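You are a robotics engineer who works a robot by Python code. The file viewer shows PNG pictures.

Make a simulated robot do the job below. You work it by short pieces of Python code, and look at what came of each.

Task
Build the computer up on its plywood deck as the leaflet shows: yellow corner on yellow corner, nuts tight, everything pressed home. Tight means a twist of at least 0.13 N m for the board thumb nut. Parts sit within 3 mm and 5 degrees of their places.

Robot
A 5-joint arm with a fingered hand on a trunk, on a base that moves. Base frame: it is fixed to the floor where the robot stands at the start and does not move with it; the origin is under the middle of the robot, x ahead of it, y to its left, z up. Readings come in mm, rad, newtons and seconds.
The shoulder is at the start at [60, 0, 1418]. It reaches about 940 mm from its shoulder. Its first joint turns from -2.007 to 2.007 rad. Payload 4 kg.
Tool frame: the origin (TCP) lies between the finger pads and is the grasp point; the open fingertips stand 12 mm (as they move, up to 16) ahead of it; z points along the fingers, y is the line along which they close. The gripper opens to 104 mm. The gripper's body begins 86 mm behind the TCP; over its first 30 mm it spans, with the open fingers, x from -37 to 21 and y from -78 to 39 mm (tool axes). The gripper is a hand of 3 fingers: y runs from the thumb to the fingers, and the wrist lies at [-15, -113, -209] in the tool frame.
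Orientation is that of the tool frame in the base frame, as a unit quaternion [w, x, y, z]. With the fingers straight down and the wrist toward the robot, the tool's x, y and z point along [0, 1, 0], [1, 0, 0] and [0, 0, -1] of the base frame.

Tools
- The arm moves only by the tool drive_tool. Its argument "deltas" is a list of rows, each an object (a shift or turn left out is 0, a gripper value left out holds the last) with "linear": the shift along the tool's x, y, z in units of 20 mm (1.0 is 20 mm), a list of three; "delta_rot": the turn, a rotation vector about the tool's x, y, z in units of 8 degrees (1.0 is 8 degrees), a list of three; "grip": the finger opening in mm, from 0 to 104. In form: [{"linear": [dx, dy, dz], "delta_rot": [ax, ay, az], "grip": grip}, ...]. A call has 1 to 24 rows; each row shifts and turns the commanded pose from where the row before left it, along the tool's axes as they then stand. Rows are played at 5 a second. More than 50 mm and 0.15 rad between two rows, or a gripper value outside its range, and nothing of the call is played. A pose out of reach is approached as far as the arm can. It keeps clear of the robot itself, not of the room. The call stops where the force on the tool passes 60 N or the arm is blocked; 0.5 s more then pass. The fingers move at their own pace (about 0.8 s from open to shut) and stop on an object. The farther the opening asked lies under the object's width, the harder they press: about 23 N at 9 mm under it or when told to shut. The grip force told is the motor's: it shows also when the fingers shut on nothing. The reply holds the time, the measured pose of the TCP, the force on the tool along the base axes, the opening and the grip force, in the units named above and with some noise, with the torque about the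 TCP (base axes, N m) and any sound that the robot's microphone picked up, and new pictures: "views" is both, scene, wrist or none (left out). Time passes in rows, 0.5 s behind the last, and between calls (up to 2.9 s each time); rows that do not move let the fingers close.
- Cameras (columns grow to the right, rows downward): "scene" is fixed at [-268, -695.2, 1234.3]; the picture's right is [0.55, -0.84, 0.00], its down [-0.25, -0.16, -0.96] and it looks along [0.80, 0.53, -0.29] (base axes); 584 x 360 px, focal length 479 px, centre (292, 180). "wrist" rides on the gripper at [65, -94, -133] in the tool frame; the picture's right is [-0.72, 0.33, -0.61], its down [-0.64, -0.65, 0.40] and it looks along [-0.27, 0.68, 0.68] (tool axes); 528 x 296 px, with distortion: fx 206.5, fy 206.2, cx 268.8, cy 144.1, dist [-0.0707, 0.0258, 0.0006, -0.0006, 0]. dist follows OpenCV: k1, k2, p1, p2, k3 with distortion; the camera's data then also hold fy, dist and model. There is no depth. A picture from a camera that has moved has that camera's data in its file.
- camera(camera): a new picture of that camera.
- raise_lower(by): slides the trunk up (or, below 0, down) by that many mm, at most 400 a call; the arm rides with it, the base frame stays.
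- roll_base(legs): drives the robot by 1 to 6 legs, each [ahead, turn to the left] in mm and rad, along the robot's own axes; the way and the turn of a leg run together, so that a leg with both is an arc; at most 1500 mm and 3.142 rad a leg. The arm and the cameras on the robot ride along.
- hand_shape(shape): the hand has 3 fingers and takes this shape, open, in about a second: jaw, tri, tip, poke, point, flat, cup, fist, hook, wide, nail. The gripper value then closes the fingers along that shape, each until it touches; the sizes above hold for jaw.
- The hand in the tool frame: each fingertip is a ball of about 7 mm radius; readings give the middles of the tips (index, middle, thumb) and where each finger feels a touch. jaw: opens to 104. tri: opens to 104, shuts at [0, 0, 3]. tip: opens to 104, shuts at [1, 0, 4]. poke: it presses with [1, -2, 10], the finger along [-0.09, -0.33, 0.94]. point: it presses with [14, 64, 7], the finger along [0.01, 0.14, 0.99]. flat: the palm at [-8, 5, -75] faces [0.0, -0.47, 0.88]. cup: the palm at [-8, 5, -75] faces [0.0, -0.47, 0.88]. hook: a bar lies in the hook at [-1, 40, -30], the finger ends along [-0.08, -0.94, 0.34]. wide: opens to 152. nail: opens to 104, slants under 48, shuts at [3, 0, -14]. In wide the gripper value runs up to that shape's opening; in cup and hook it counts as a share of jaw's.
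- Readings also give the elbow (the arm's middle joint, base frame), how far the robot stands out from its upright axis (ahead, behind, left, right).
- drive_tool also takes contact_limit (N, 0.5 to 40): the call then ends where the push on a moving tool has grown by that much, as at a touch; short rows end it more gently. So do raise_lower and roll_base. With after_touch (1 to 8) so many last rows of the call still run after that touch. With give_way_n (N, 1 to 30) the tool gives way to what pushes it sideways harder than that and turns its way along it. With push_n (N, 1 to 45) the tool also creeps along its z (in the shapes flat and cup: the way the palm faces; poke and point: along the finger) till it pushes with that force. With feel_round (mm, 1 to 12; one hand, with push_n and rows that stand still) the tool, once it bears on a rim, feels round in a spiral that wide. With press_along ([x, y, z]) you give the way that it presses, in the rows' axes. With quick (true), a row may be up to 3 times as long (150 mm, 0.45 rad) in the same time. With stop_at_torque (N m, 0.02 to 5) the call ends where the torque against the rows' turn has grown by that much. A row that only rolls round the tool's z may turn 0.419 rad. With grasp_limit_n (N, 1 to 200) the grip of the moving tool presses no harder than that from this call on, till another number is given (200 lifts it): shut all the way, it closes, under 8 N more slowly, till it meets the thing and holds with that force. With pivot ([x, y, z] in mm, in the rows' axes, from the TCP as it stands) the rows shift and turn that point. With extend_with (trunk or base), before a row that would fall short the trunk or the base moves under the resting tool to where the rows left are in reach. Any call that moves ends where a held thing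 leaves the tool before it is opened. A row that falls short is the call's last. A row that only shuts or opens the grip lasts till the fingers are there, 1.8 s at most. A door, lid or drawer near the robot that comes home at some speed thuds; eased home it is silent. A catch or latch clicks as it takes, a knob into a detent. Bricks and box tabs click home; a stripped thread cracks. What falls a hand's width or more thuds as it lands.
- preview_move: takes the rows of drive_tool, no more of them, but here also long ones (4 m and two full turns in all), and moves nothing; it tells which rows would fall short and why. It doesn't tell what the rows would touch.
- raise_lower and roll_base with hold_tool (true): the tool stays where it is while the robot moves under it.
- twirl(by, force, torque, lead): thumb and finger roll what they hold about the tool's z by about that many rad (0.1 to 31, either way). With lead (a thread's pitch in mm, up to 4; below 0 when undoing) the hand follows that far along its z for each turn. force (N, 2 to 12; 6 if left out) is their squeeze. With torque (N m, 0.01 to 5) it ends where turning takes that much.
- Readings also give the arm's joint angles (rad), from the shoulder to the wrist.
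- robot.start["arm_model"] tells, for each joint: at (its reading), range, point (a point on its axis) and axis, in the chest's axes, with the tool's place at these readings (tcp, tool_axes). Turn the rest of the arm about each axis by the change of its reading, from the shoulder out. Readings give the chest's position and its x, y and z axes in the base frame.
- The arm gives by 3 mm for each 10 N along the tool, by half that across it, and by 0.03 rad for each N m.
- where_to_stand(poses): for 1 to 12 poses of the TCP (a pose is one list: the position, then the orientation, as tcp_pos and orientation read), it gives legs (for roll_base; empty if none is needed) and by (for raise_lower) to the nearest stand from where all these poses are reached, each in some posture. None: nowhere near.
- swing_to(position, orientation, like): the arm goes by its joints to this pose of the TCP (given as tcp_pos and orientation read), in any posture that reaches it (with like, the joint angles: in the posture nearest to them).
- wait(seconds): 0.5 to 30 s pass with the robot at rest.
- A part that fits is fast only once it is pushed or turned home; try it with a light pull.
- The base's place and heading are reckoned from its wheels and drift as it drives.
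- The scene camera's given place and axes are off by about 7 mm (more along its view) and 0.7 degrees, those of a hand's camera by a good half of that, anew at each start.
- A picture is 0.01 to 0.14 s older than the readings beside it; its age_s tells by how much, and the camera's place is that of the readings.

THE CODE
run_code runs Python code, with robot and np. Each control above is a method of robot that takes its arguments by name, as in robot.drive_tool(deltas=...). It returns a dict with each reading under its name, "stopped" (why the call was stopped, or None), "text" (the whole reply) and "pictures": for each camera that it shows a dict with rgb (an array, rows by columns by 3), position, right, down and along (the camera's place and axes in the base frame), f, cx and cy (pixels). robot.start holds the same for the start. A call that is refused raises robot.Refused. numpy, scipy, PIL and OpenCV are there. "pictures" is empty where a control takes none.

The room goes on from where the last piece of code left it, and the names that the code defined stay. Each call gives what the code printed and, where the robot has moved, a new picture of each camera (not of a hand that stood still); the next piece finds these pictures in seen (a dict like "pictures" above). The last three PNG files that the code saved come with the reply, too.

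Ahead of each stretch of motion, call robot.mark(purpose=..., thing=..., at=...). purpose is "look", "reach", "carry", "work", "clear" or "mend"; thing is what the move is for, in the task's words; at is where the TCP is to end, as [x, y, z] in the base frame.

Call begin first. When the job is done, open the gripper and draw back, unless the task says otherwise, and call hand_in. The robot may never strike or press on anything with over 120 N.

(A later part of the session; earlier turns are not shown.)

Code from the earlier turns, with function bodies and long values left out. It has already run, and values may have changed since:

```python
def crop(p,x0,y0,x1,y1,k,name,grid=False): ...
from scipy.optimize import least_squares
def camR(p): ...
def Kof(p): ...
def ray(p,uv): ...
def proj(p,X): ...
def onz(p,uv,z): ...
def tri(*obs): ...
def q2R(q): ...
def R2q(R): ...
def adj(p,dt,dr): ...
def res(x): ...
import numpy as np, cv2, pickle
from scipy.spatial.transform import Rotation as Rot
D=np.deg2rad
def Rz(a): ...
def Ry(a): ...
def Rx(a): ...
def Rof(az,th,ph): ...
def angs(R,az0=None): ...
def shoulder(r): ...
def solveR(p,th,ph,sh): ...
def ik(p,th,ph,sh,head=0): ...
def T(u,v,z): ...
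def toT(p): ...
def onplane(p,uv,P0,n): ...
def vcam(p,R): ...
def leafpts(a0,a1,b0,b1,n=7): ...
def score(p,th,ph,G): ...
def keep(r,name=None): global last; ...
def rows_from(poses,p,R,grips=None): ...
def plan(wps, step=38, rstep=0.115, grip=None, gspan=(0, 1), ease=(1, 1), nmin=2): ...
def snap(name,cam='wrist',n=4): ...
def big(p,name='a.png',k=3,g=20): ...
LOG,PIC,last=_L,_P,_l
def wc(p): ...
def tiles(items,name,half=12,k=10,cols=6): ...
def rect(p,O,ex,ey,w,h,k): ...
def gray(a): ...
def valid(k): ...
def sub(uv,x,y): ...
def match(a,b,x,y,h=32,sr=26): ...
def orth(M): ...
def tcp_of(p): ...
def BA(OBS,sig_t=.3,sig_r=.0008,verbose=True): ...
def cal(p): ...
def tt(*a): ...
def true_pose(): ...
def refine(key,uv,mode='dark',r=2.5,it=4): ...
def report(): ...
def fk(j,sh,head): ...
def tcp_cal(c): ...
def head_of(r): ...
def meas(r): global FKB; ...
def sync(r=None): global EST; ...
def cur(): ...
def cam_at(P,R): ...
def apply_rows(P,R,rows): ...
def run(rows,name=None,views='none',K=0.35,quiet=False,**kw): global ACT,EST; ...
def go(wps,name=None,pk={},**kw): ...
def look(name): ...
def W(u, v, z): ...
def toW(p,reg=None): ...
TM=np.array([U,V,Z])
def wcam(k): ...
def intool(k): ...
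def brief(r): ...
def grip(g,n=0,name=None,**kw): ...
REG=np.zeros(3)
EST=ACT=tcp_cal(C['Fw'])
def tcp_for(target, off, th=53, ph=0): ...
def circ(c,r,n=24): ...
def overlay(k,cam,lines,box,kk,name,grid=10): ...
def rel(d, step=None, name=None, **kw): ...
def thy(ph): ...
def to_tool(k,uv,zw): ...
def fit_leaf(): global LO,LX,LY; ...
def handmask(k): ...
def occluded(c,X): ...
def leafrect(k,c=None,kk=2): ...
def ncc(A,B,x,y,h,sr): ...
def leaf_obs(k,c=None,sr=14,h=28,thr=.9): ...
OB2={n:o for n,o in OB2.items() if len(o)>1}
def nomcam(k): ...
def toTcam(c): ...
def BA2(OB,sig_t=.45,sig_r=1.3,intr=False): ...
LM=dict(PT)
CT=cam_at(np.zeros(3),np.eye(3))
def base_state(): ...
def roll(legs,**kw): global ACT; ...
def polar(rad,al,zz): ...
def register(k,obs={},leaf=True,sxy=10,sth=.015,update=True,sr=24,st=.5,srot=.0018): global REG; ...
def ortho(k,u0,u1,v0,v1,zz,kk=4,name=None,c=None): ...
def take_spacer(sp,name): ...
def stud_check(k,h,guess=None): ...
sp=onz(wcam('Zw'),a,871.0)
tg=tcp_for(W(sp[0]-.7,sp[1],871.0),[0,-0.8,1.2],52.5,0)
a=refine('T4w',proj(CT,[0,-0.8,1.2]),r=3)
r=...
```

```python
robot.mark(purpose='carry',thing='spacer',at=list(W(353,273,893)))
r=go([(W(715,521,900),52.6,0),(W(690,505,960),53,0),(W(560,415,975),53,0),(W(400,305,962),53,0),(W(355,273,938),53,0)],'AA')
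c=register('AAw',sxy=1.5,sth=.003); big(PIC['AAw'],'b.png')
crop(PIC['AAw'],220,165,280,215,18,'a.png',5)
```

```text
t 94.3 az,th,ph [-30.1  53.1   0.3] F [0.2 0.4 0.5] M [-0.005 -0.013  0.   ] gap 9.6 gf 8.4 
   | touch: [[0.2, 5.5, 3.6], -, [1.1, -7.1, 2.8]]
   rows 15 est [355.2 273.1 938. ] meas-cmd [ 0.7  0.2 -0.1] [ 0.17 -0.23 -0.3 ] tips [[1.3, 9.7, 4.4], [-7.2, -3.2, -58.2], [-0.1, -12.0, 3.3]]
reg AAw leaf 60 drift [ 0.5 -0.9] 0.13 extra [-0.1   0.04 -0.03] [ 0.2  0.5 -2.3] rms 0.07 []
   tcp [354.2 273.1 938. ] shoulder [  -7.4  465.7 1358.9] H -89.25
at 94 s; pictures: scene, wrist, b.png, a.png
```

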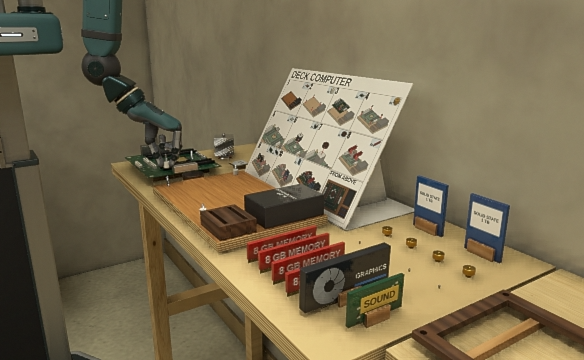

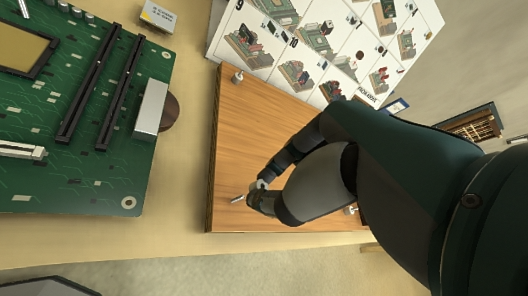

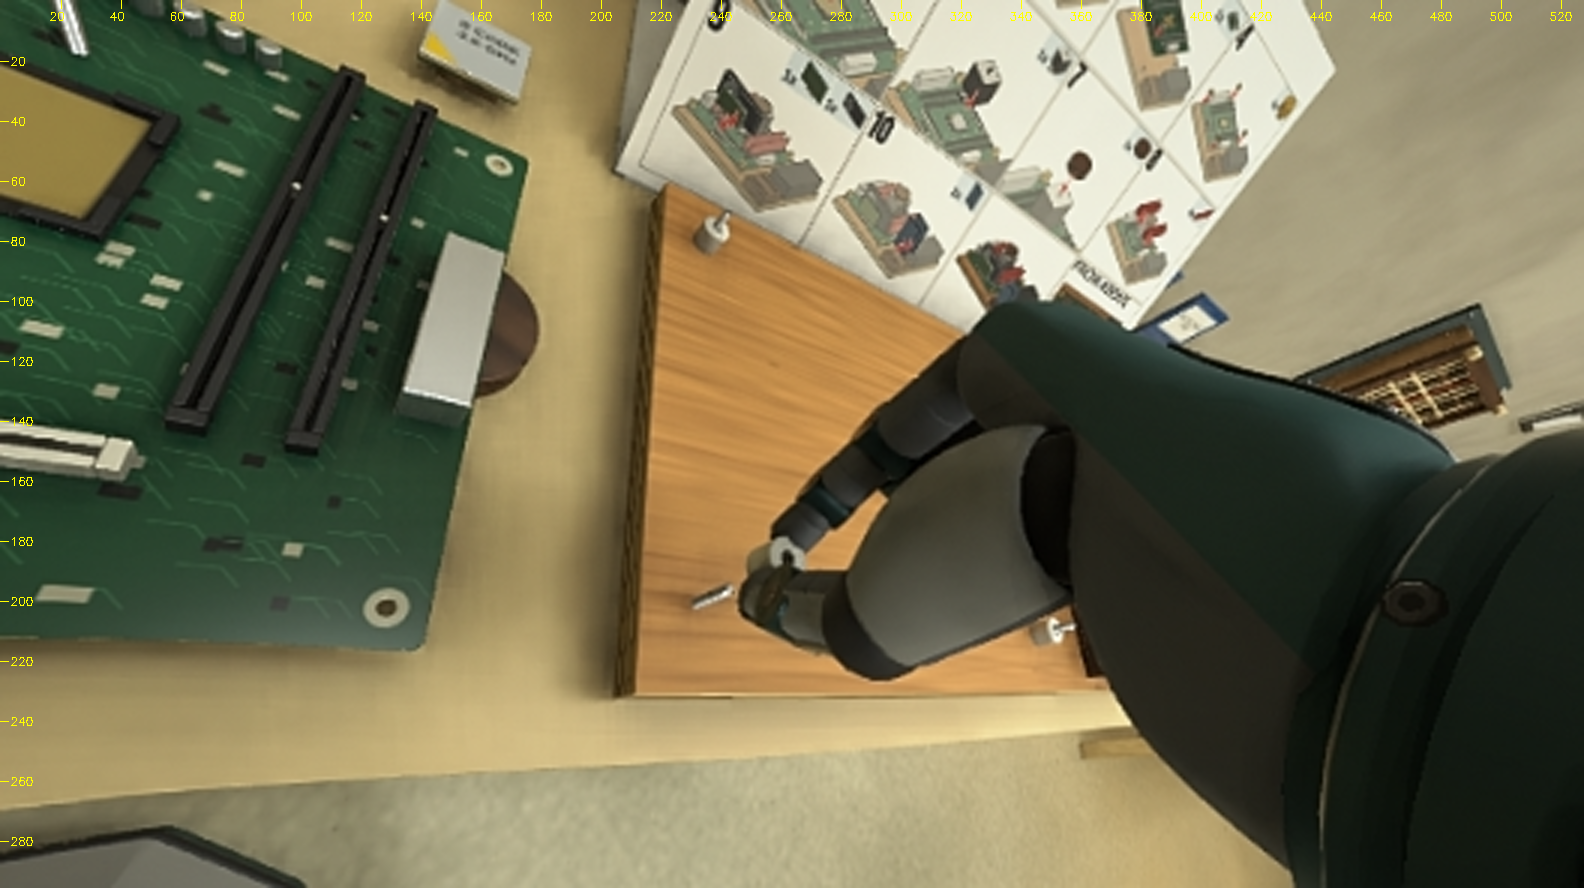

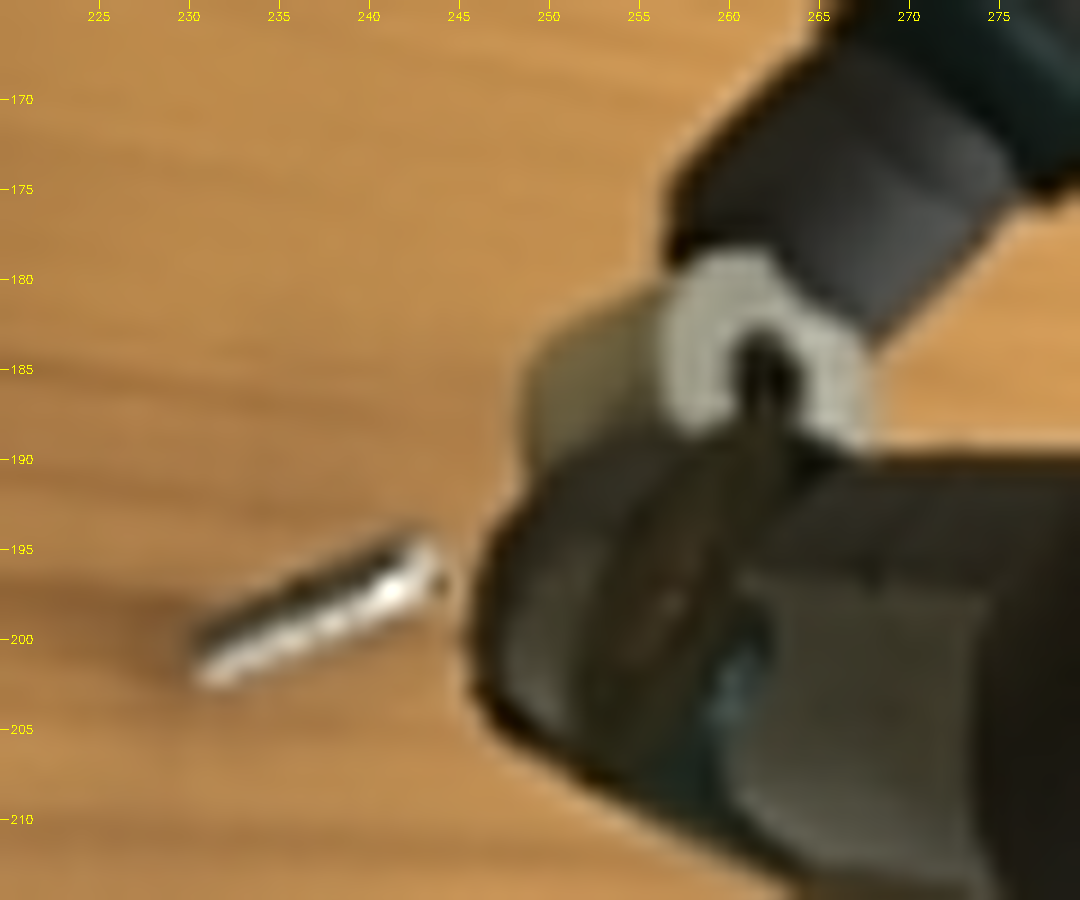

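```python
t1=to_tool('AAw',(242.7,196),903.3);t2=to_tool('AAw',(231.4,200.7),880.2);h=onz(CT,(262,185.3),1.0);print(t1,t2,h)
P,R=EST; d=(t1+t2)/2-h; tg=P+R@[d[0],d[1],0]; tg[2]=919.5
r=go([(tg,53,0)],'AB',pk=dict(step=9)); stud_check('ABw',h)
```

```text
[-1.004 -1.244 34.68 ] [-1.219 -0.958 57.78 ] [ 1.021 -0.514  1.   ]
t 95.4 az,th,ph [-30.5  53.1   0. ] F [-0.2 -0.3 -0.1] M [ 0.011  0.026 -0.02 ] gap 9.6 gf 8.0 
   | touch: [[0.8, 5.0, 3.5], -, [0.9, -7.2, 3.5]]
   rows 4 est [352.6 271.8 919.3] meas-cmd [-0.1  0.5 -0.5] [ 0.    0.02 -0.03] tips [[1.3, 9.7, 4.4], [-7.2, -3.2, -58.2], [-0.1, -12.0, 3.3]]
expected base px [239.103 195.197]
at 95 s; pictures: scene, wrist, a.png
```

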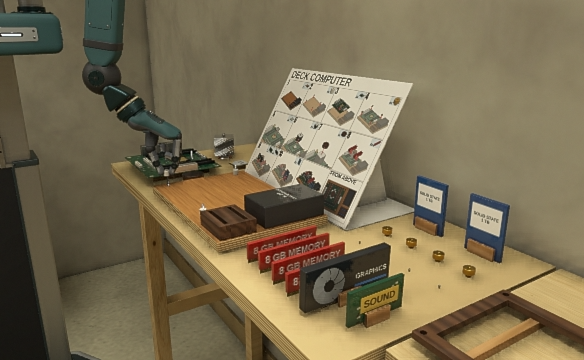

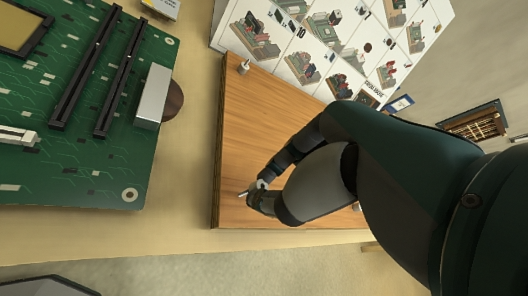

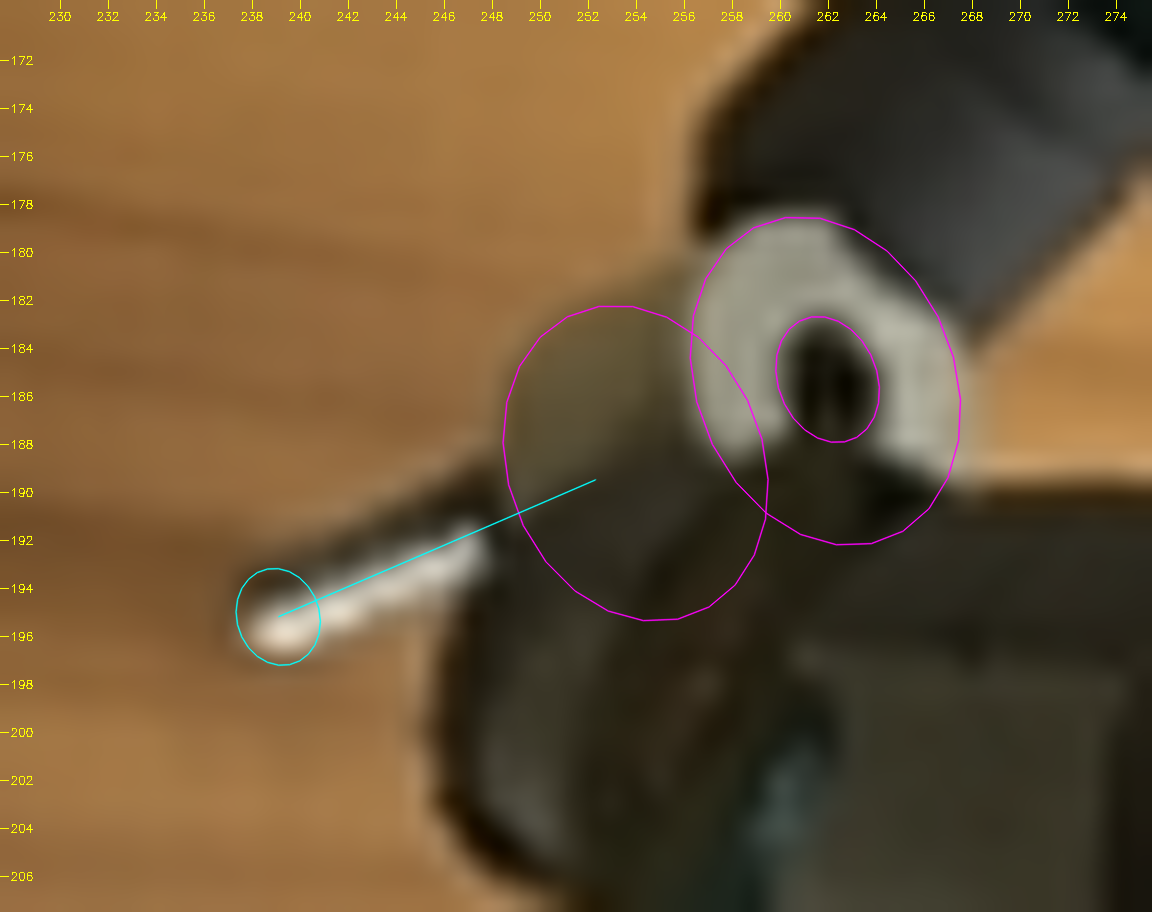

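```python
b=to_tool('ABw',(239.0,194.85),880.2); p,R,_=cur(); q=p+R@[b[0]-h[0],b[1]-h[1],0]; print(b-h)
r=go([(q-[0,0,1.5],53,0),(q+[0,0,891.5-p[2]],53,0)],'AC',pk=dict(step=3.2),contact_limit=2.2)
crop(PIC['ACw'],230,160,300,215,12,'a.png',10)
```

```text
[ 0.267  0.231 38.128]
t 98.2 az,th,ph [-30.5  53.1   0. ] F [-0.2  0.3  2. ] M [ 0.017 -0.015  0.   ] gap 9.6 gf 7.7 STOP
   | touch: [[1.1, 6.1, 5.4], -, [1.1, -7.2, 3.9]]
   | stopped in row 11: the force on the tool changed by as much as was asked; the commanded pose now lies on the row's line, as far along as the tool got
   rows 11 est [352.5 272.4 894.1] meas-cmd [-0.5  0.6  2.6] [ 0.03  0.02 -0.07] tips [[1.3, 9.7, 4.4], [-7.2, -3.2, -58.2], [-0.1, -12.0, 3.3]]
at 98 s; pictures: scene, wrist, a.png
```

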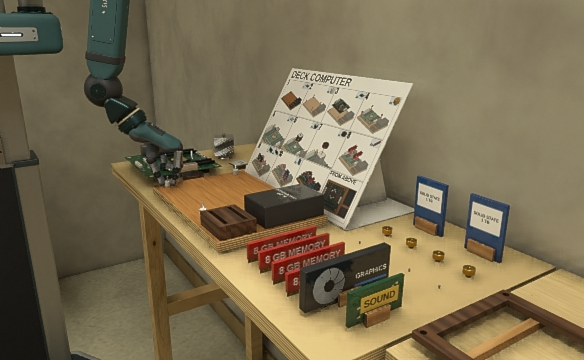

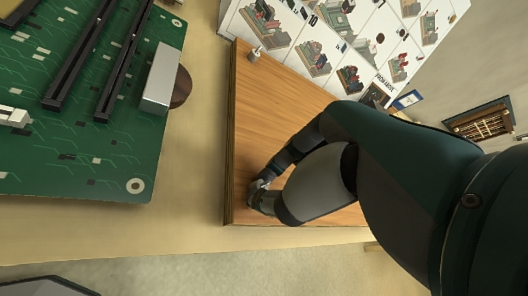

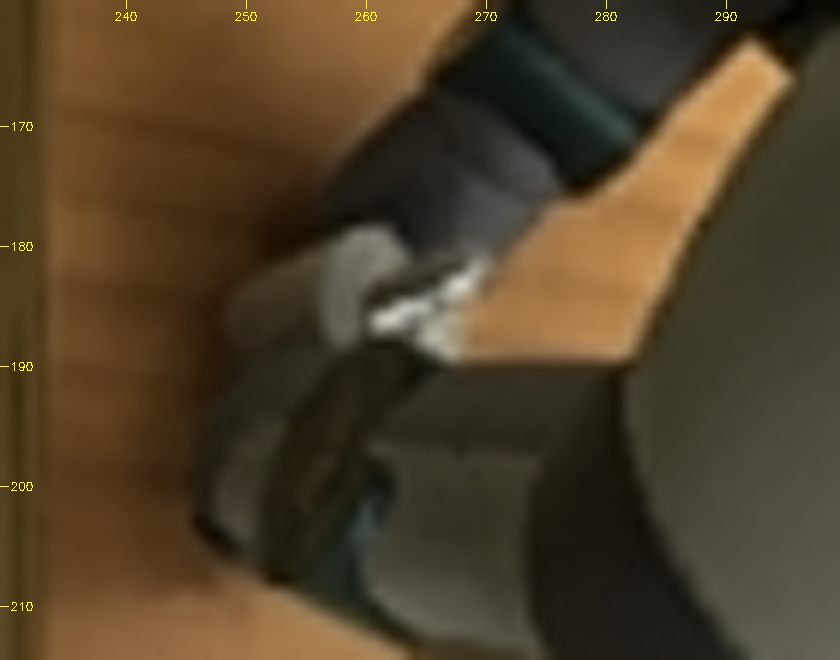

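```python
register('ACw',sxy=1,sth=.002,update=False);register('ABw',sxy=1,sth=.002,update=False)
def t3(*a):
    X,e=tri(*[(wcam(k),uv) for k,uv in a]); return X.round(1),[q.tolist() for q in e]
print('front pin top',t3(('Rw',(63.5,210.5)),('A2w',(31,128.7)),('0s',(165,153.3))))
print('front pin base',onz(wcam('A2w'),(37.3,138),882.2),onz(wcam('Rw'),(65.7,213),882.2))
print('rear pin top',t3(('Rw',(115.3,136.5)),('A2w',(87.8,105)),('0s',(191,150.5))))
print('rear pin base',onz(wcam('A2w'),(89.7,113.5),882.2),onz(wcam('Rw'),(114.2,145.8),882.2))
print('io',t3(('Aw',(213.5,95.5)),('0w',(258.5,117)),('0s',(140,144.7))),t3(('Aw',(246.5,109)),('0s',(176,142)),('A2w',(27.5,68.5))))
print('pw',t3(('AAw',(134.5,133.5)),('Rw',(172.5,259)),('A2w',(82.3,179.3))),t3(('AAw',(167,84)),('Rw',(207.5,204.5)),('A2w',(132,157.7))))
print('key',t3(('AAw',(127.7,72)),('Rw',(176.5,191.3)),('A2w',(115,145.8))),t3(('AAw',(98.3,61.2)),('Rw',(155.5,183.3)),('A2w',(102.3,137.3))))
ortho('AAw',325,535,345,495,882.2,6,'a.png');ortho('Sw',470,535,345,595,882.2,6,'b.png');ortho('Aw',325,535,345,595,882.2,4,'c.png');
```

```text
reg ACw leaf 51 drift [0.1 0.5] -0.03 extra [-0.03  0.13  0.2 ] [-0.2 -0.1  1.7] rms 0.07 []
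   tcp [352.5 272.1 894.1] shoulder [  -7.4  465.9 1358.9] H -89.26
reg ABw leaf 57 drift [0.3 0.2] -0.04 extra [-0.08  0.16  0.15] [-0.1  0.2  1.5] rms 0.07 []
   tcp [352.5 271.8 919.3] shoulder [  -7.4  465.9 1358.9] H -89.26
front pin top (array([415. , 467.3, 904.9]), [[0.4, 0.7], [-0.4, -0.7], [0.1, 0.2]])
front pin base [416.29  468.558 882.2  ] [416.773 468.795 882.2  ]
rear pin top (array([487.8, 468. , 902.5]), [[0.1, 0.6], [-0.1, -0.5], [0.1, 0.1]])
rear pin base [488.13  468.391 882.2  ] [487.515 467.25  882.2  ]
io (array([381.5, 581.1, 909.9]), [[0.4, -0.5], [-0.1, 0.4], [-0.2, 0.2]]) (array([480.3, 562.9, 907.8]), [[0.4, -0.4], [0.1, 0.4], [-0.5, 0.3]])
pw (array([399.2, 373.9, 894.6]), [[-0.3, -2.1], [-0.5, 0.8], [0.0, 1.1]]) (array([459.1, 356.8, 896.4]), [[0.4, 0.3], [-0.2, -0.1], [-0.1, -0.1]])
key (array([463.6, 392.2, 888.4]), [[0.1, -0.1], [-0.1, 0.1], [0.1, 0.0]]) (array([463.7, 415.4, 888.5]), [[0.2, -0.1], [-0.3, 0.2], [0.1, -0.0]])
at 98 s; pictures: a.png, b.png, c.png
```

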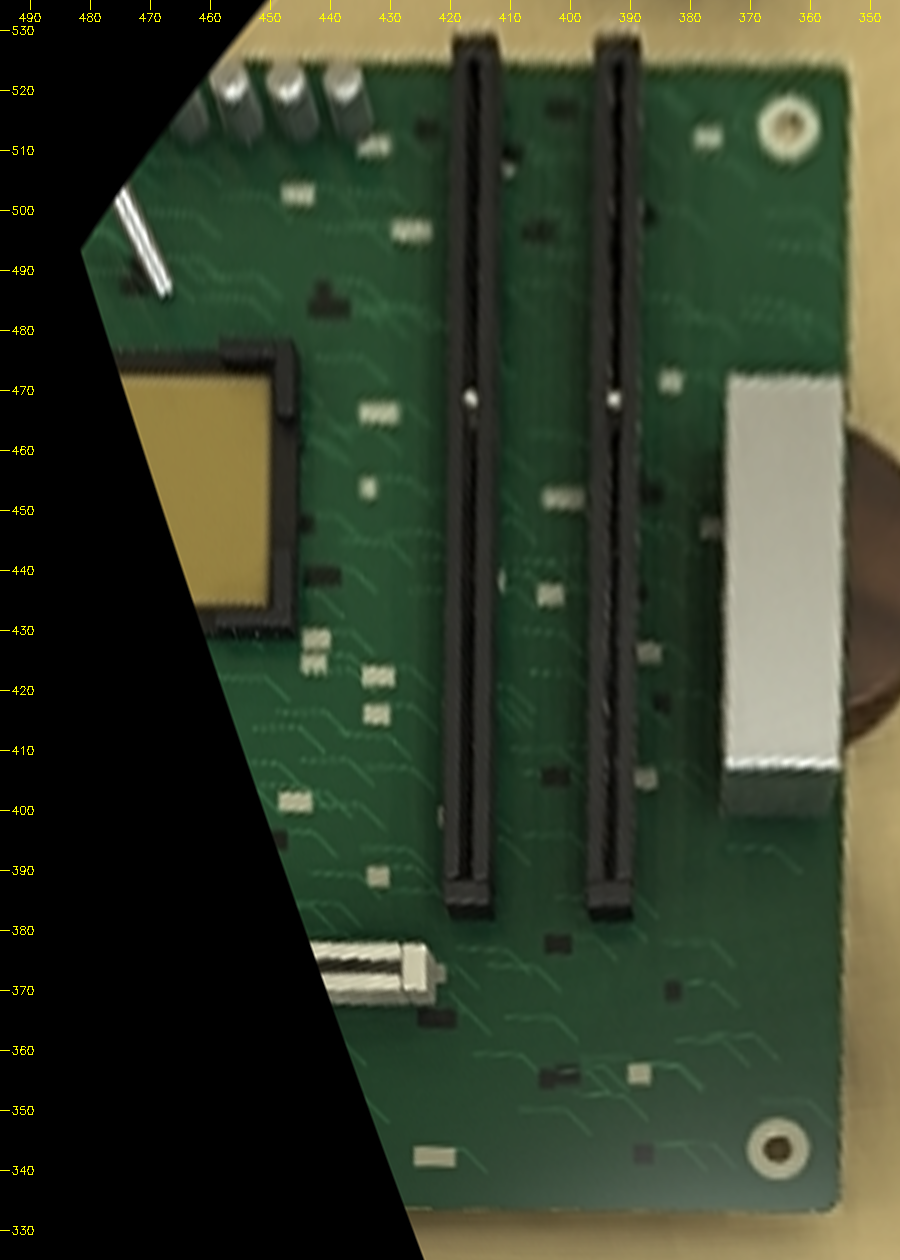

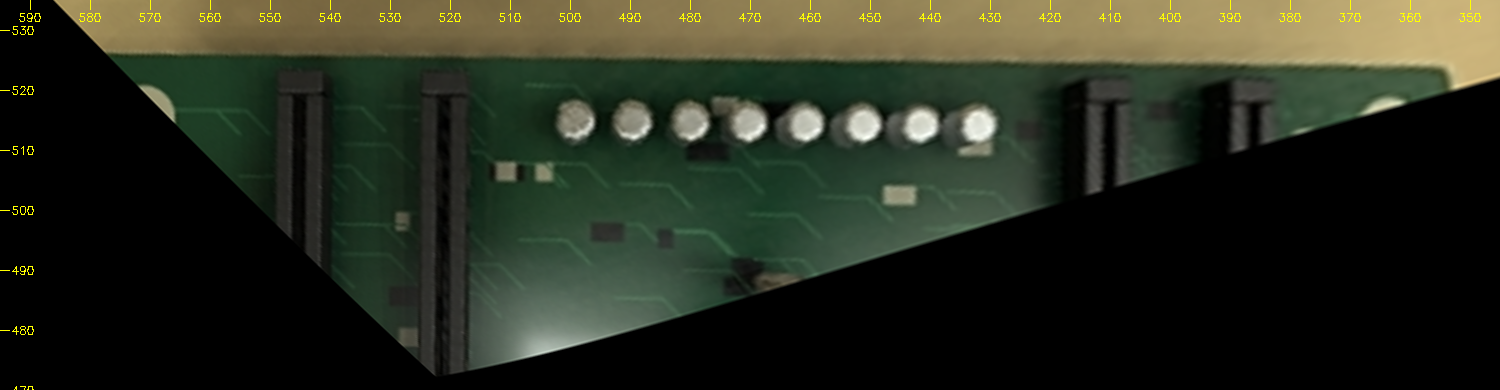

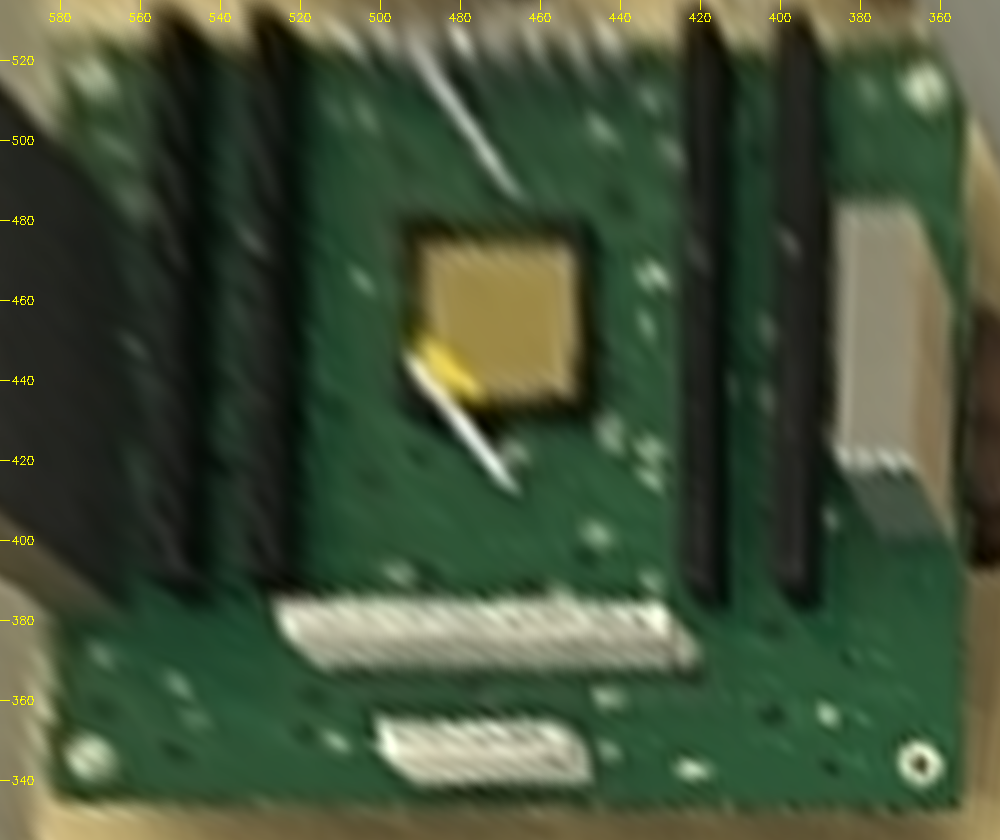

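```python
robot.mark(purpose='clear',thing='spacer',at=list(W(353,273,935)))
r=grip(30,quiet=True); assert 'touch:' not in r['text']
robot.mark(purpose='reach',thing='board',at=list(W(469.7,468,890)))
r=go([(W(353,273,928),53,0),(W(400,360,958),54,0),(W(469.7,468,945),56,0)],pk=dict(grip=100,gspan=(.3,1)))
r=keep(robot.hand_shape(shape='wide')); brief(r); print(r['fingertips'])
r=grip(124,0,'AD')
big(PIC['ADw']); crop(PIC['ADs'],125,70,245,190,10,'b.png',10)
```

```text
t 102.0 az,th,ph [-1.7 56.1 -0.3] F [ 0.1 -0.6  0.2] M [-0.021  0.024 -0.01 ] gap 92.3 gf 0.1 
   rows 9 est [469.6 467.6 944.9] meas-cmd [-0.2 -1.2 -0.3] [-0.16  0.06  0.15] tips [[0.5, 56.1, 3.1], [-9.3, -4.1, -46.9], [0.6, -57.4, 1.6]]
t 102.9 az,th,ph [-1.7 56.1 -0.3] F [0.4 0.2 0.3] M [-0.004  0.009  0.01 ] gap 150.9 gf 0.1 
[[6.6, 81.5, -13.8], [-10.5, 80.0, -11.8], [0.4, -83.1, -14.1]]
t 104.5 az,th,ph [-1.7 56.  -0.2] F [-0.1 -0.   0.1] M [-0.022  0.001  0.   ] gap 123.4 gf 0.1 
   | mean force: [-0.24, 0.04, -0.02]
   rows 1 est [469.4 467.4 944.8] meas-cmd [-0.7 -0.6 -0.2] [-0.09  0.03  0.04] tips [[5.7, 68.7, -3.5], [-11.4, 69.5, -1.5], [0.7, -68.7, -4.4]]
at 105 s; pictures: scene, wrist, a.png, b.png
```

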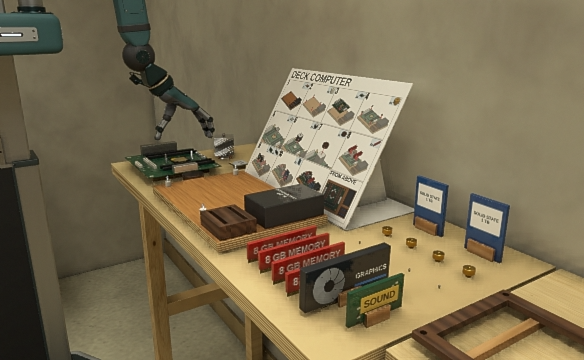

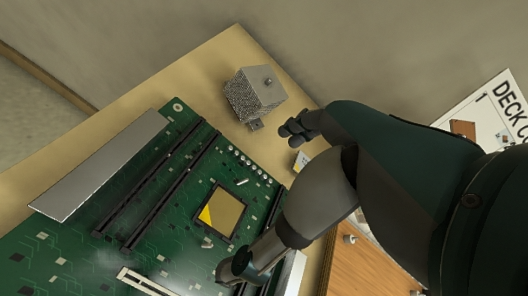

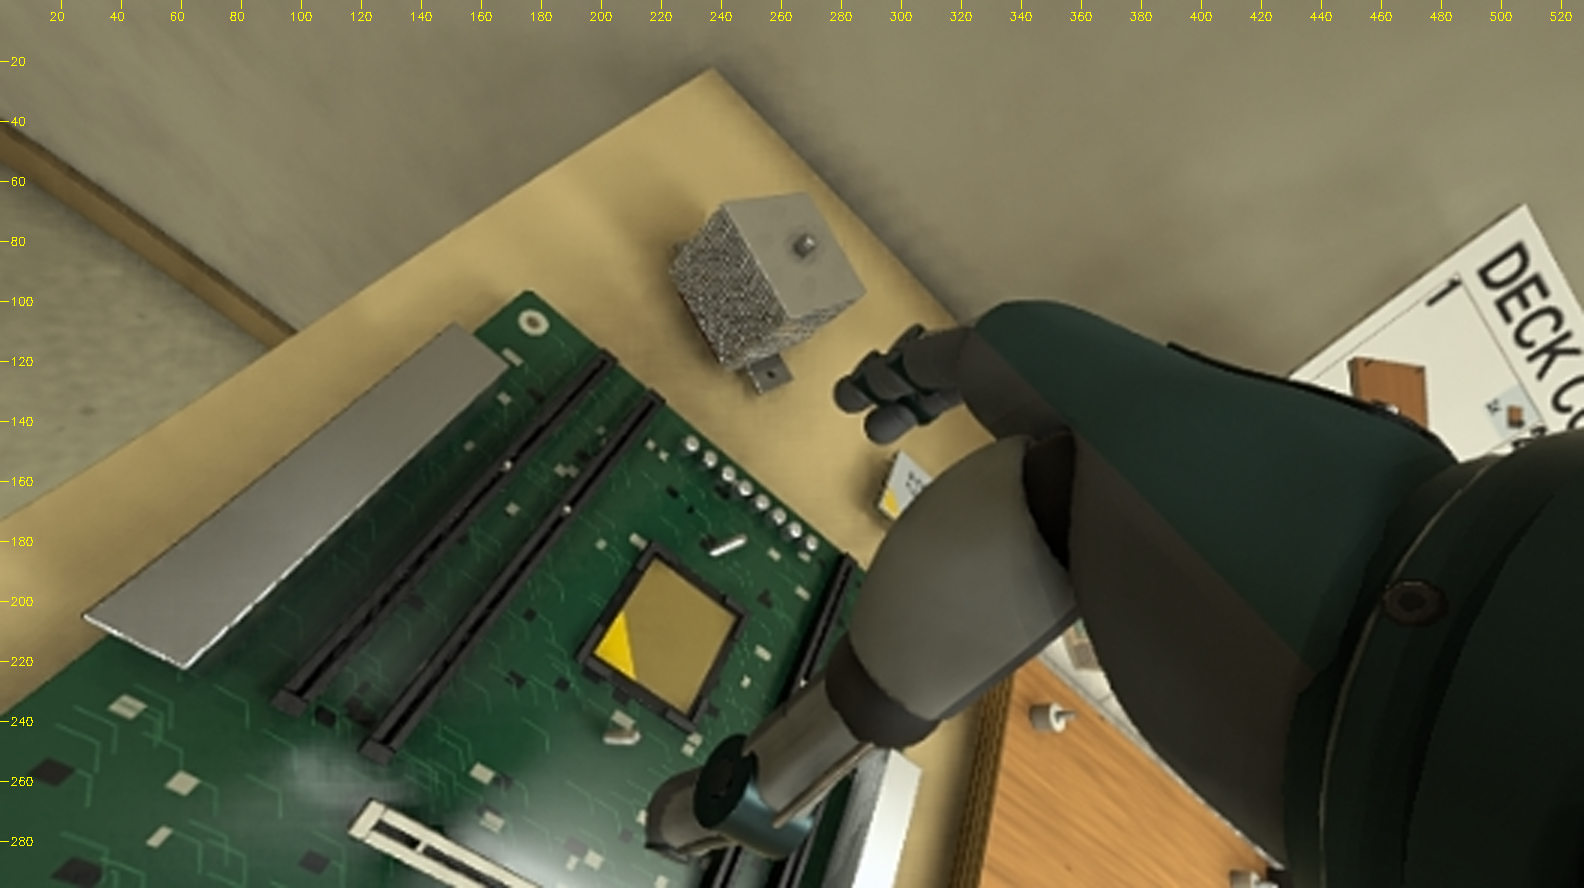

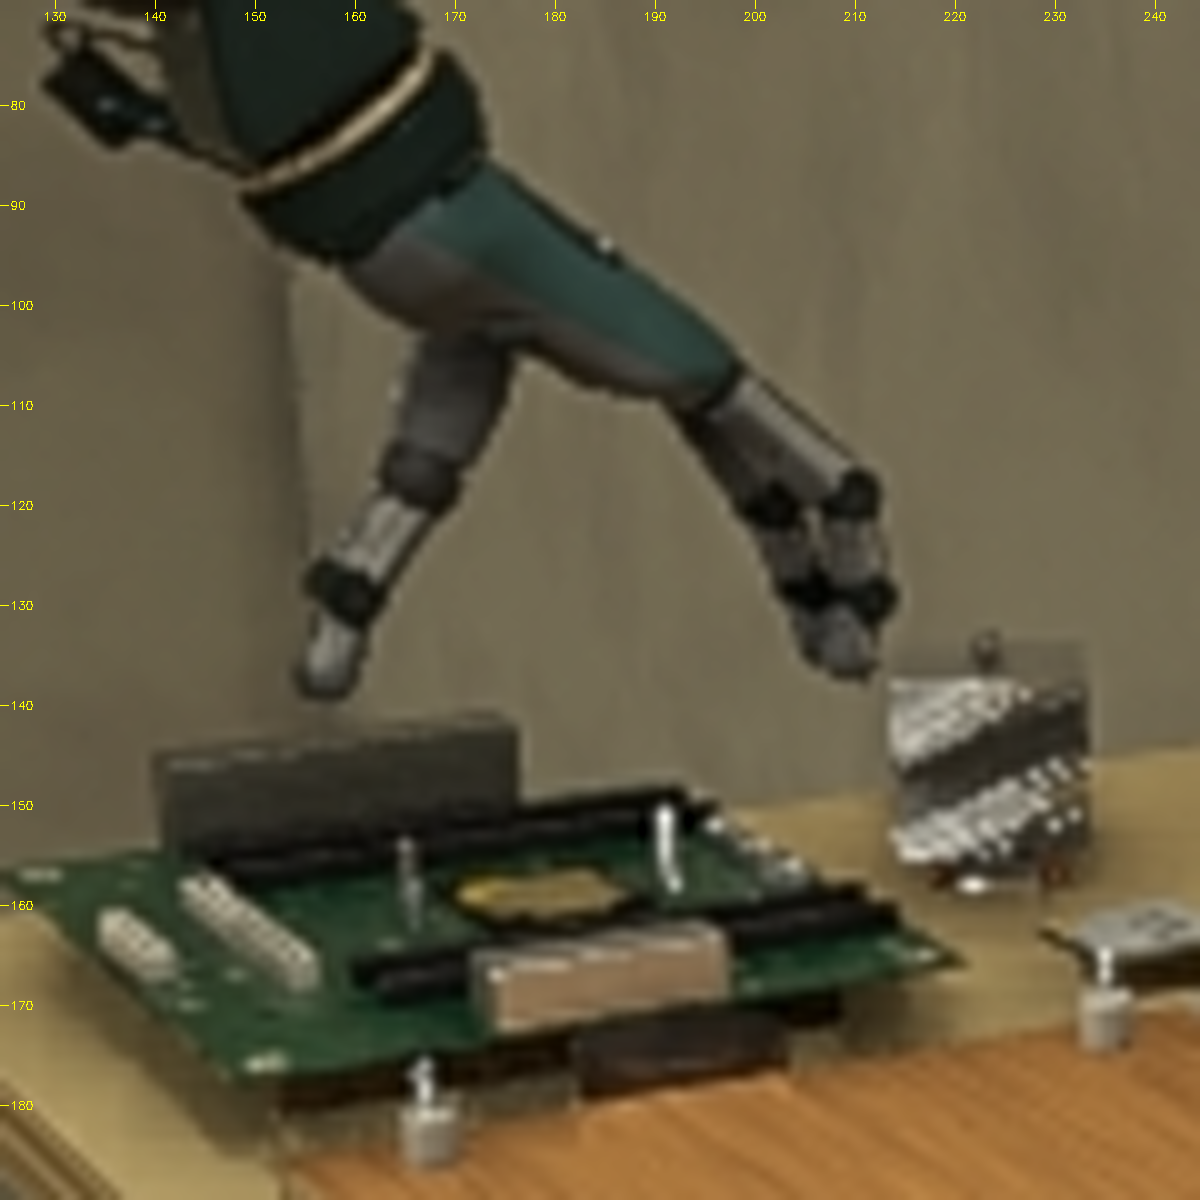

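```python
cD=wcam('ADw')
LM['hBL']=np.array([515.2,571.9,882.2])
o={'hBL':refine('ADw',(177,107),r=2.5),'sBLt':(357,238)}
print(o,proj(cD,LM['hBL']),proj(cD,LM['sBLt']),t3(('Rw',(3.5,69)),('A2w',(55,72.8)),('ADw',o['hBL'])))
ortho('ADw',325,535,395,595,882.2,6,'a.png');
tiles([('ADw',o['hBL']),('ADw',o['sBLt']),('ADw',proj(cD,[416,468.3,903.5])),('ADw',proj(cD,[488,468,903.5])),('ADw',proj(cD,[416,468.3,882.2])),('ADw',proj(cD,[488,468,882.2]))],'b.png',half=10,k=12)
```

```text
{'hBL': array([177.037, 107.078]), 'sBLt': (357, 238)} [175.797 107.788] [356.874 237.351] (array([516.2, 571.3, 882.5]), [[-0.3, -0.4], [0.1, -0.0], [-0.1, 0.4]])
at 105 s; pictures: a.png, b.png
```

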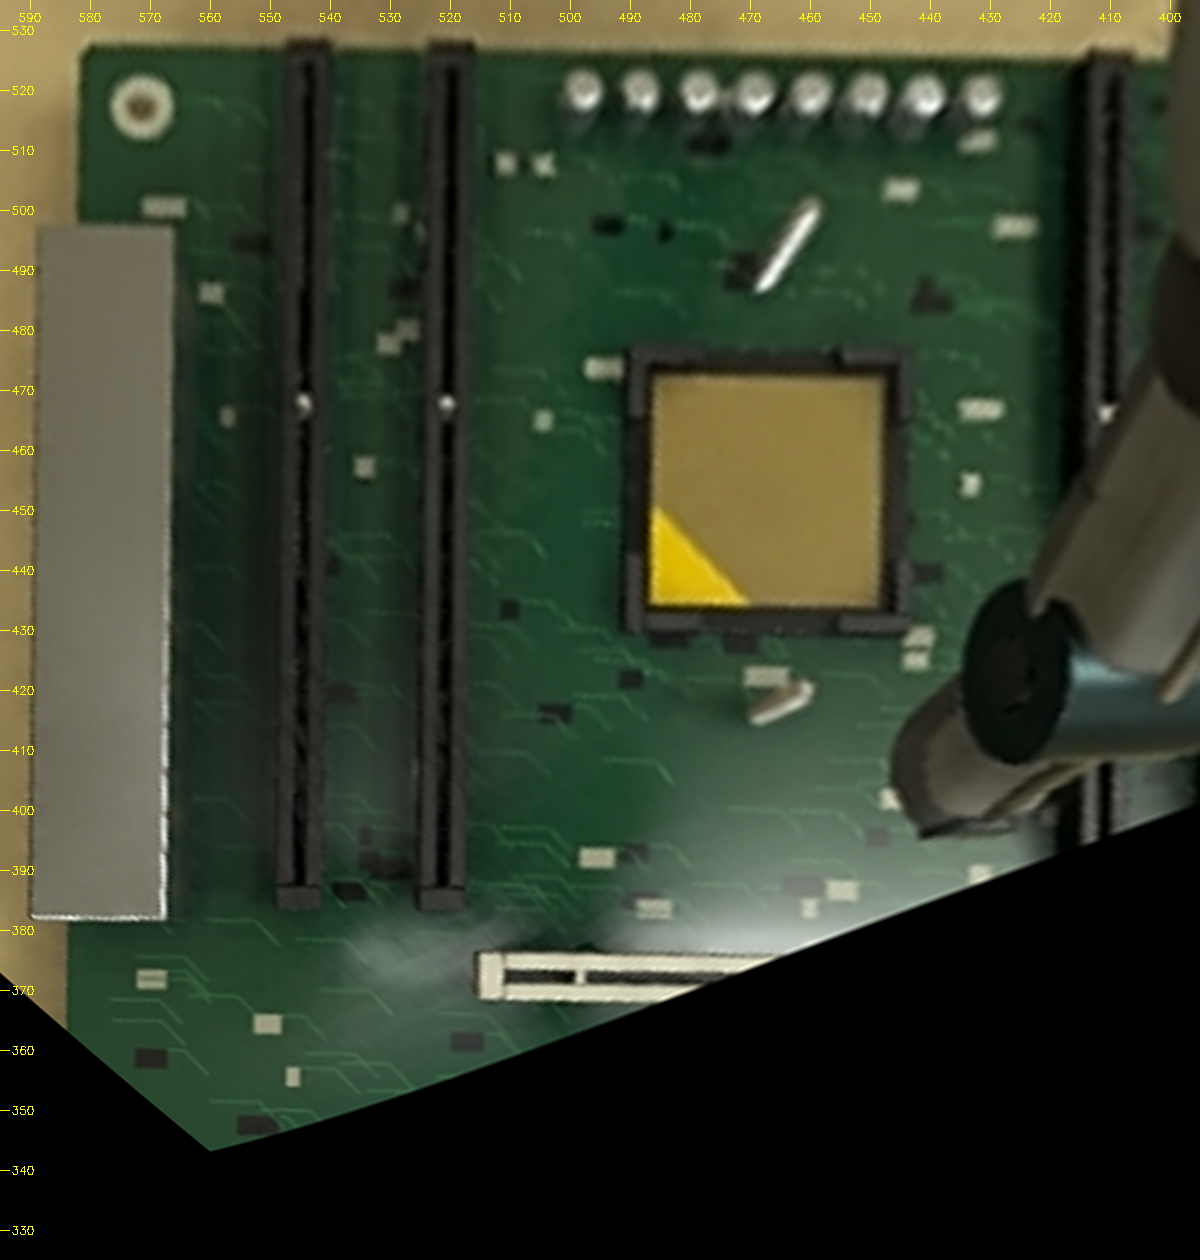

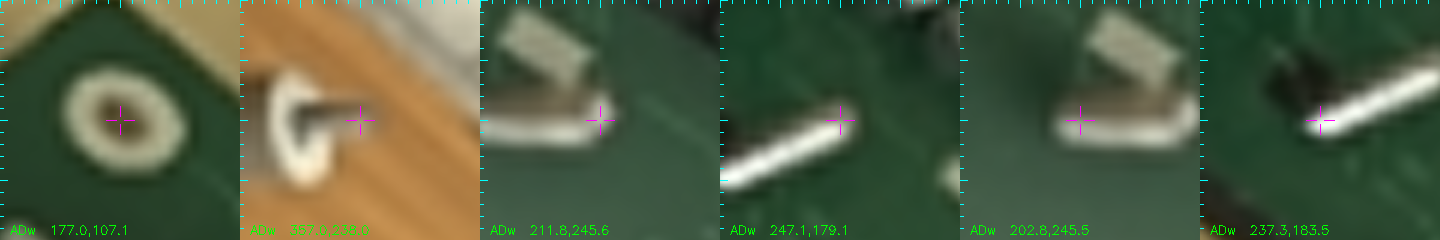

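```python
lib6=r'''
def blob(rgb,c,X,ex,ey,kind,h=7.5,kk=6,mask=None,sr=3.5):
    g=(np.arange(int(2*h*kk)+1)/kk-h); gx,gy=np.meshgrid(g,g)
    P3=X+gx[...,None]*ex+gy[...,None]*ey
    if ((X-c['position'])@c['along'])/np.linalg.norm(X-c['position'])<.5: return None
    uv=proj(c,P3.reshape(-1,3)).reshape(*gx.shape,2).astype(np.float32)
    q=uv[len(g)//5:-len(g)//5,len(g)//5:-len(g)//5]
    if q[...,0].min()<0 or q[...,1].min()<0 or q[...,0].max()>rgb.shape[1]-1 or q[...,1].max()>rgb.shape[0]-1: return None
    if mask is not None and mask[q[...,1].astype(int),q[...,0].astype(int)].any(): return None
    im=cv2.remap(rgb,uv[...,0],uv[...,1],cv2.INTER_CUBIC,borderMode=cv2.BORDER_REPLICATE).astype(np.float32)
    med=np.median(im.reshape(-1,3),0)
    if kind=='h': sc=im[...,0]-np.percentile(im[...,0],15)
    elif kind=='l': sc=im[...,0]-med[0]
    else: sc=med[1]-im[...,1]
    near=np.hypot(gx,gy)<(5 if kind=='h' else sr); pk=np.percentile(sc[near],97)
    if pk<(30 if kind!='d' else 14): return None
    b=(sc>pk*.5).astype(np.uint8)
    if kind=='h':
        from scipy.ndimage import binary_fill_holes; b=binary_fill_holes(b).astype(np.uint8)
    n,lab,st,cen=cv2.connectedComponentsWithStats(b)
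    if n<2: return None
    d=np.hypot(*(cen[1:]/kk-h).T); d[st[1:,4]<3*kk*kk]=99; i=1+d.argmin()
    if d.min()>sr or st[i,0]==0 or st[i,1]==0 or st[i,0]+st[i,2]==len(g) or st[i,1]+st[i,3]==len(g): return None
    m=lab==i; w=m if kind=='h' else np.clip(sc-pk*.3,0,pk*.5)*cv2.dilate(m.astype(np.uint8),np.ones((5,5),np.uint8))
    x,y=(w*gx).sum()/w.sum(),(w*gy).sum()/w.sum()
    return proj(c,X+x*ex+y*ey),m.sum()/kk/kk
def handmask2(k):
    p=PIC[k]; m=np.zeros((296,528),np.uint8)
    cv2.fillPoly(m,[np.array([(316,112),(335,97),(360,99),(400,113),(460,128),(480,143),(527,138),(527,295),(428,295),(385,255),(358,207),(305,245),(270,235),(276,195),(292,168),(312,152)])],1)
    t=proj(CT,p['tips']); 
    for i,base in ((0,(322,125)),(1,(325,135)),(2,(295,215))):
        if p['tips'][i][2]>-30: cv2.line(m,tuple(t[i].astype(int)),base,1,20 if i<2 else 36)
    return m
'''
exec(lib6)
Lf=[(567.7,500.5),(560,486),(557,465.5),(534,457),(510.7,507.6),(504.5,507.5),(504.5,465),(445,503),(426,497),(431.5,466.5),(433.3,454),(569.7,371.8),(550.4,364.3),(546.2,355.5),(495.5,392),(486,383.6),(460,383.6),(446,401.5),(432,389),(432,422.3),(432,416),(402.5,436),(401,452),(383,471.5),(377,512),(388.3,356),(422.5,342)]
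Df=[(493.5,497.3),(484,496),(510,433.5),(502.3,416),(490,421.7),(569.8,358.5),(517,361.3),(552,347.3),(402,377.7),(382.8,369.8),(387.7,343),(448.7,395.4)]
BF={f'l{i}':np.array([u,v,882.2]) for i,(v,u) in enumerate(Lf)}; BF.update({f'd{i}':np.array([u,v,882.2]) for i,(v,u) in enumerate(Df)})
for n in('hFR','hFL','hBR','hBL'): BF[n]=np.r_[LM[n][:2],882.2]
bviews=['A2w','Rw','Sw','Tw','Vw','Xw','Yw','AAw','ABw','ACw','ADw']
BO={n:{} for n in BF};AR={n:[] for n in BF}
ex,ey=np.eye(3)[:2]
for k in bviews:
    c=wcam(k); m=handmask2(k)
    for n,X in BF.items():
        o=blob(PIC[k]['rgb'],c,X,ex,ey,n[0],mask=m)
        if o: BO[n][k]=o[0];AR[n].append(o[1])
for n in BF:
    ks=list(BO[n]); md=np.median(AR[n]) if ks else 0
    for k,a in zip(ks,AR[n]):
        if abs(a/md-1)>.3: BO[n].pop(k)
    AR[n]=md
print({n:(len(o),round(AR[n])) for n,o in BO.items()})
OB3=dict(OB2)
for n in('hFR','hFL','hBR'): OB3.pop(n)
names=[n for n in BF if BO[n]]
# adjust the views against the fixed leaflet and the free board features
LOBS={k:leaf_obs(k,sr=10) for k in bviews}; C0={k:wcam(k) for k in bviews}
def f(z):
    X=np.c_[z[6*len(bviews)+3:].reshape(-1,2),np.zeros(len(names))]; pl=z[6*len(bviews):][:3]; X[:,2]=882.2+pl[0]+pl[1]*(X[:,0]-430)/100+pl[2]*(X[:,1]-468)/100; o=[pl/[1,.05,.05]]
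    for i,k in enumerate(bviews):
        d=z[6*i:6*i+6]; c=adj(C0[k],d[:3],d[3:]/1000); o.append(d/[1,1,1,2,2,2])
        ii=[j for j,n in enumerate(names) if k in BO[n]]
        if ii: o.append(((np.atleast_2d(proj(c,X[ii]))-[BO[names[j]][k] for j in ii])/.15).ravel())
        L=[n for n in LOBS[k] if n in LM]
        if L: o.append(((np.atleast_2d(proj(c,[LM[n] for n in L]))-[LOBS[k][n] for n in L])/.25).ravel())
    return np.concatenate(o)
sol=least_squares(f,np.r_[np.zeros(6*len(bviews)+3),np.array([BF[n][:2] for n in names]).ravel()],loss='soft_l1',max_nfev=30); z=sol.x
print('plane',z[6*len(bviews):][:3]); ZB0=882.2+z[6*len(bviews)]
for n,xy in zip(names,z[6*len(bviews)+3:].reshape(-1,2)): BF[n]=np.r_[xy,ZB0]
for i,k in enumerate(bviews):
    d=z[6*i:6*i+6]; c=adj(C0[k],d[:3],d[3:]/1000); c['rgb']=PIC[k]['rgb']; PIC[k]['fix']=c; e=[proj(c,BF[n])-BO[n][k] for n in names if k in BO[n]]
    print(k,d.round(2),len(e),np.sqrt(np.mean(np.square(e))).round(2))
for n in('hFR','hFL','hBR','hBL'): print(n,BF[n],len(BO[n]))
```

```text
{'l0': (2, 21), 'l1': (2, 11), 'l2': (0, 10), 'l3': (2, 10), 'l4': (5, 10), 'l5': (4, 8), 'l6': (3, 8), 'l7': (6, 15), 'l8': (5, 18), 'l9': (5, 19), 'l10': (5, 7), 'l11': (1, 15), 'l12': (1, 14), 'l13': (1, 7), 'l14': (1, 18), 'l15': (1, 16), 'l16': (2, 7), 'l17': (2, 16), 'l18': (4, 11), 'l19': (5, 16), 'l20': (5, 13), 'l21': (5, 13), 'l22': (5, 16), 'l23': (8, 11), 'l24': (8, 13), 'l25': (4, 11), 'l26': (1, 21), 'd0': (5, 15), 'd1': (5, 7), 'd2': (3, 10), 'd3': (2, 11), 'd4': (3, 12), 'd5': (0, 0), 'd6': (0, 0), 'd7': (0, 0), 'd8': (5, 13), 'd9': (4, 8), 'd10': (4, 10), 'd11': (2, 12), 'hFR': (4, 80), 'hFL': (0, 0), 'hBR': (8, 81), 'hBL': (2, 82)}
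plane [-0.045 -0.007 -0.001]
A2w [-0.02 -0.48 -0.17  1.39 -0.14  0.17] 31 0.13
Rw [-0.03  0.12 -0.2   0.14  0.08  0.44] 23 0.13
Sw [ 0.11 -0.42 -0.09 -0.24  0.06 -0.06] 5 0.05
Tw [-0.52 -0.33  0.32 -0.17  0.17 -0.38] 5 0.05
Vw [ 0.05 -0.03 -0.32  0.49  0.6   0.16] 3 0.04
Xw [ 0.02  0.32  0.33  1.01  0.41 -0.21] 3 0.04
Yw [-0.27  0.96 -0.62 -0.47 -0.26  1.08] 3 0.04
AAw [-0.02  0.02  0.18 -0.36  0.01 -0.39] 18 0.03
ABw [-0.05 -0.02  0.27 -0.34 -0.17 -0.31] 16 0.04
ACw [ 0.01  0.16  0.39 -0.74 -0.2  -0.11] 14 0.03
ADw [-0.48  0.21  0.16  0.12  0.99  3.62] 19 0.06
hFR [343.716 365.295 882.155] 4
hFL [345.104 572.219 882.2  ] 0
hBR [514.004 363.598 882.155] 8
hBL [516.121 571.471 882.155] 2
at 105 s; pictures: none, as the robot has not moved
```

```python
BC=np.array([429.9,468.4,882.15]); BY=D(-0.58); BF['hFL']=BC+Rz(BY)@[-85,104,0]
BB={n:Rz(BY).T@(X-BC) for n,X in BF.items() if n in names or n=='hFL'}
print([BB[n].round(1) for n in('hFR','hFL','hBR','hBL')])
def adopt(k):
    # make the present registration agree with the refined camera of picture k
    global REG
    c=PIC[k]['fix']; cc=dict(c); cc['position']=T(*c['position']); cc['right'],cc['down'],cc['along']=camR(c)@TM
    Pw,Rw=tcp_cal(cc); P,R=PIC[k]['est']; dth=Rot.from_matrix(R@Rw.T).as_rotvec()[2]; dth=REG[2]+.5*(dth-REG[2])
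    REG=np.r_[(P-Rz(dth)@Pw)[:2],dth]; print('tcp',toT(Pw).round(1),'dz',round(Pw[2]-P[2],1))
adopt('ADw')
r=go([(W(467.7,467.9,915),59.8,0)],pk=dict(step=14,grip=120.5,gspan=(0,.01)),quiet=True)
r=go([(W(467.7,467.9,888.2),59.8,0)],'AE',pk=dict(step=4.5),contact_limit=3)
big(PIC['AEw']); crop(PIC['AEs'],125,90,245,190,10,'b.png',10)
```

```text
[array([ -85.1, -104. ,    0. ]), array([-85., 104.,   0.]), array([  85.2, -103.9,    0. ]), array([ 85.2, 103.9,   0. ])]
tcp [469.1 467.6 944.3] dz -0.5
t 107.5 az,th,ph [-1.5 59.8  0. ] F [ 0.  -0.5 -0.6] M [ 0.013 -0.005  0.   ] gap 121.4 gf 0.0 
   rows 8 est [467.5 468.1 888.3] meas-cmd [-0.6  0.6  0.4] [ 0.   -0.03  0.03] tips [[6.1, 65.4, -1.8], [-10.8, 68.3, -1.0], [-0.1, -68.1, -2.8]]
at 108 s; pictures: scene, wrist, a.png, b.png
```

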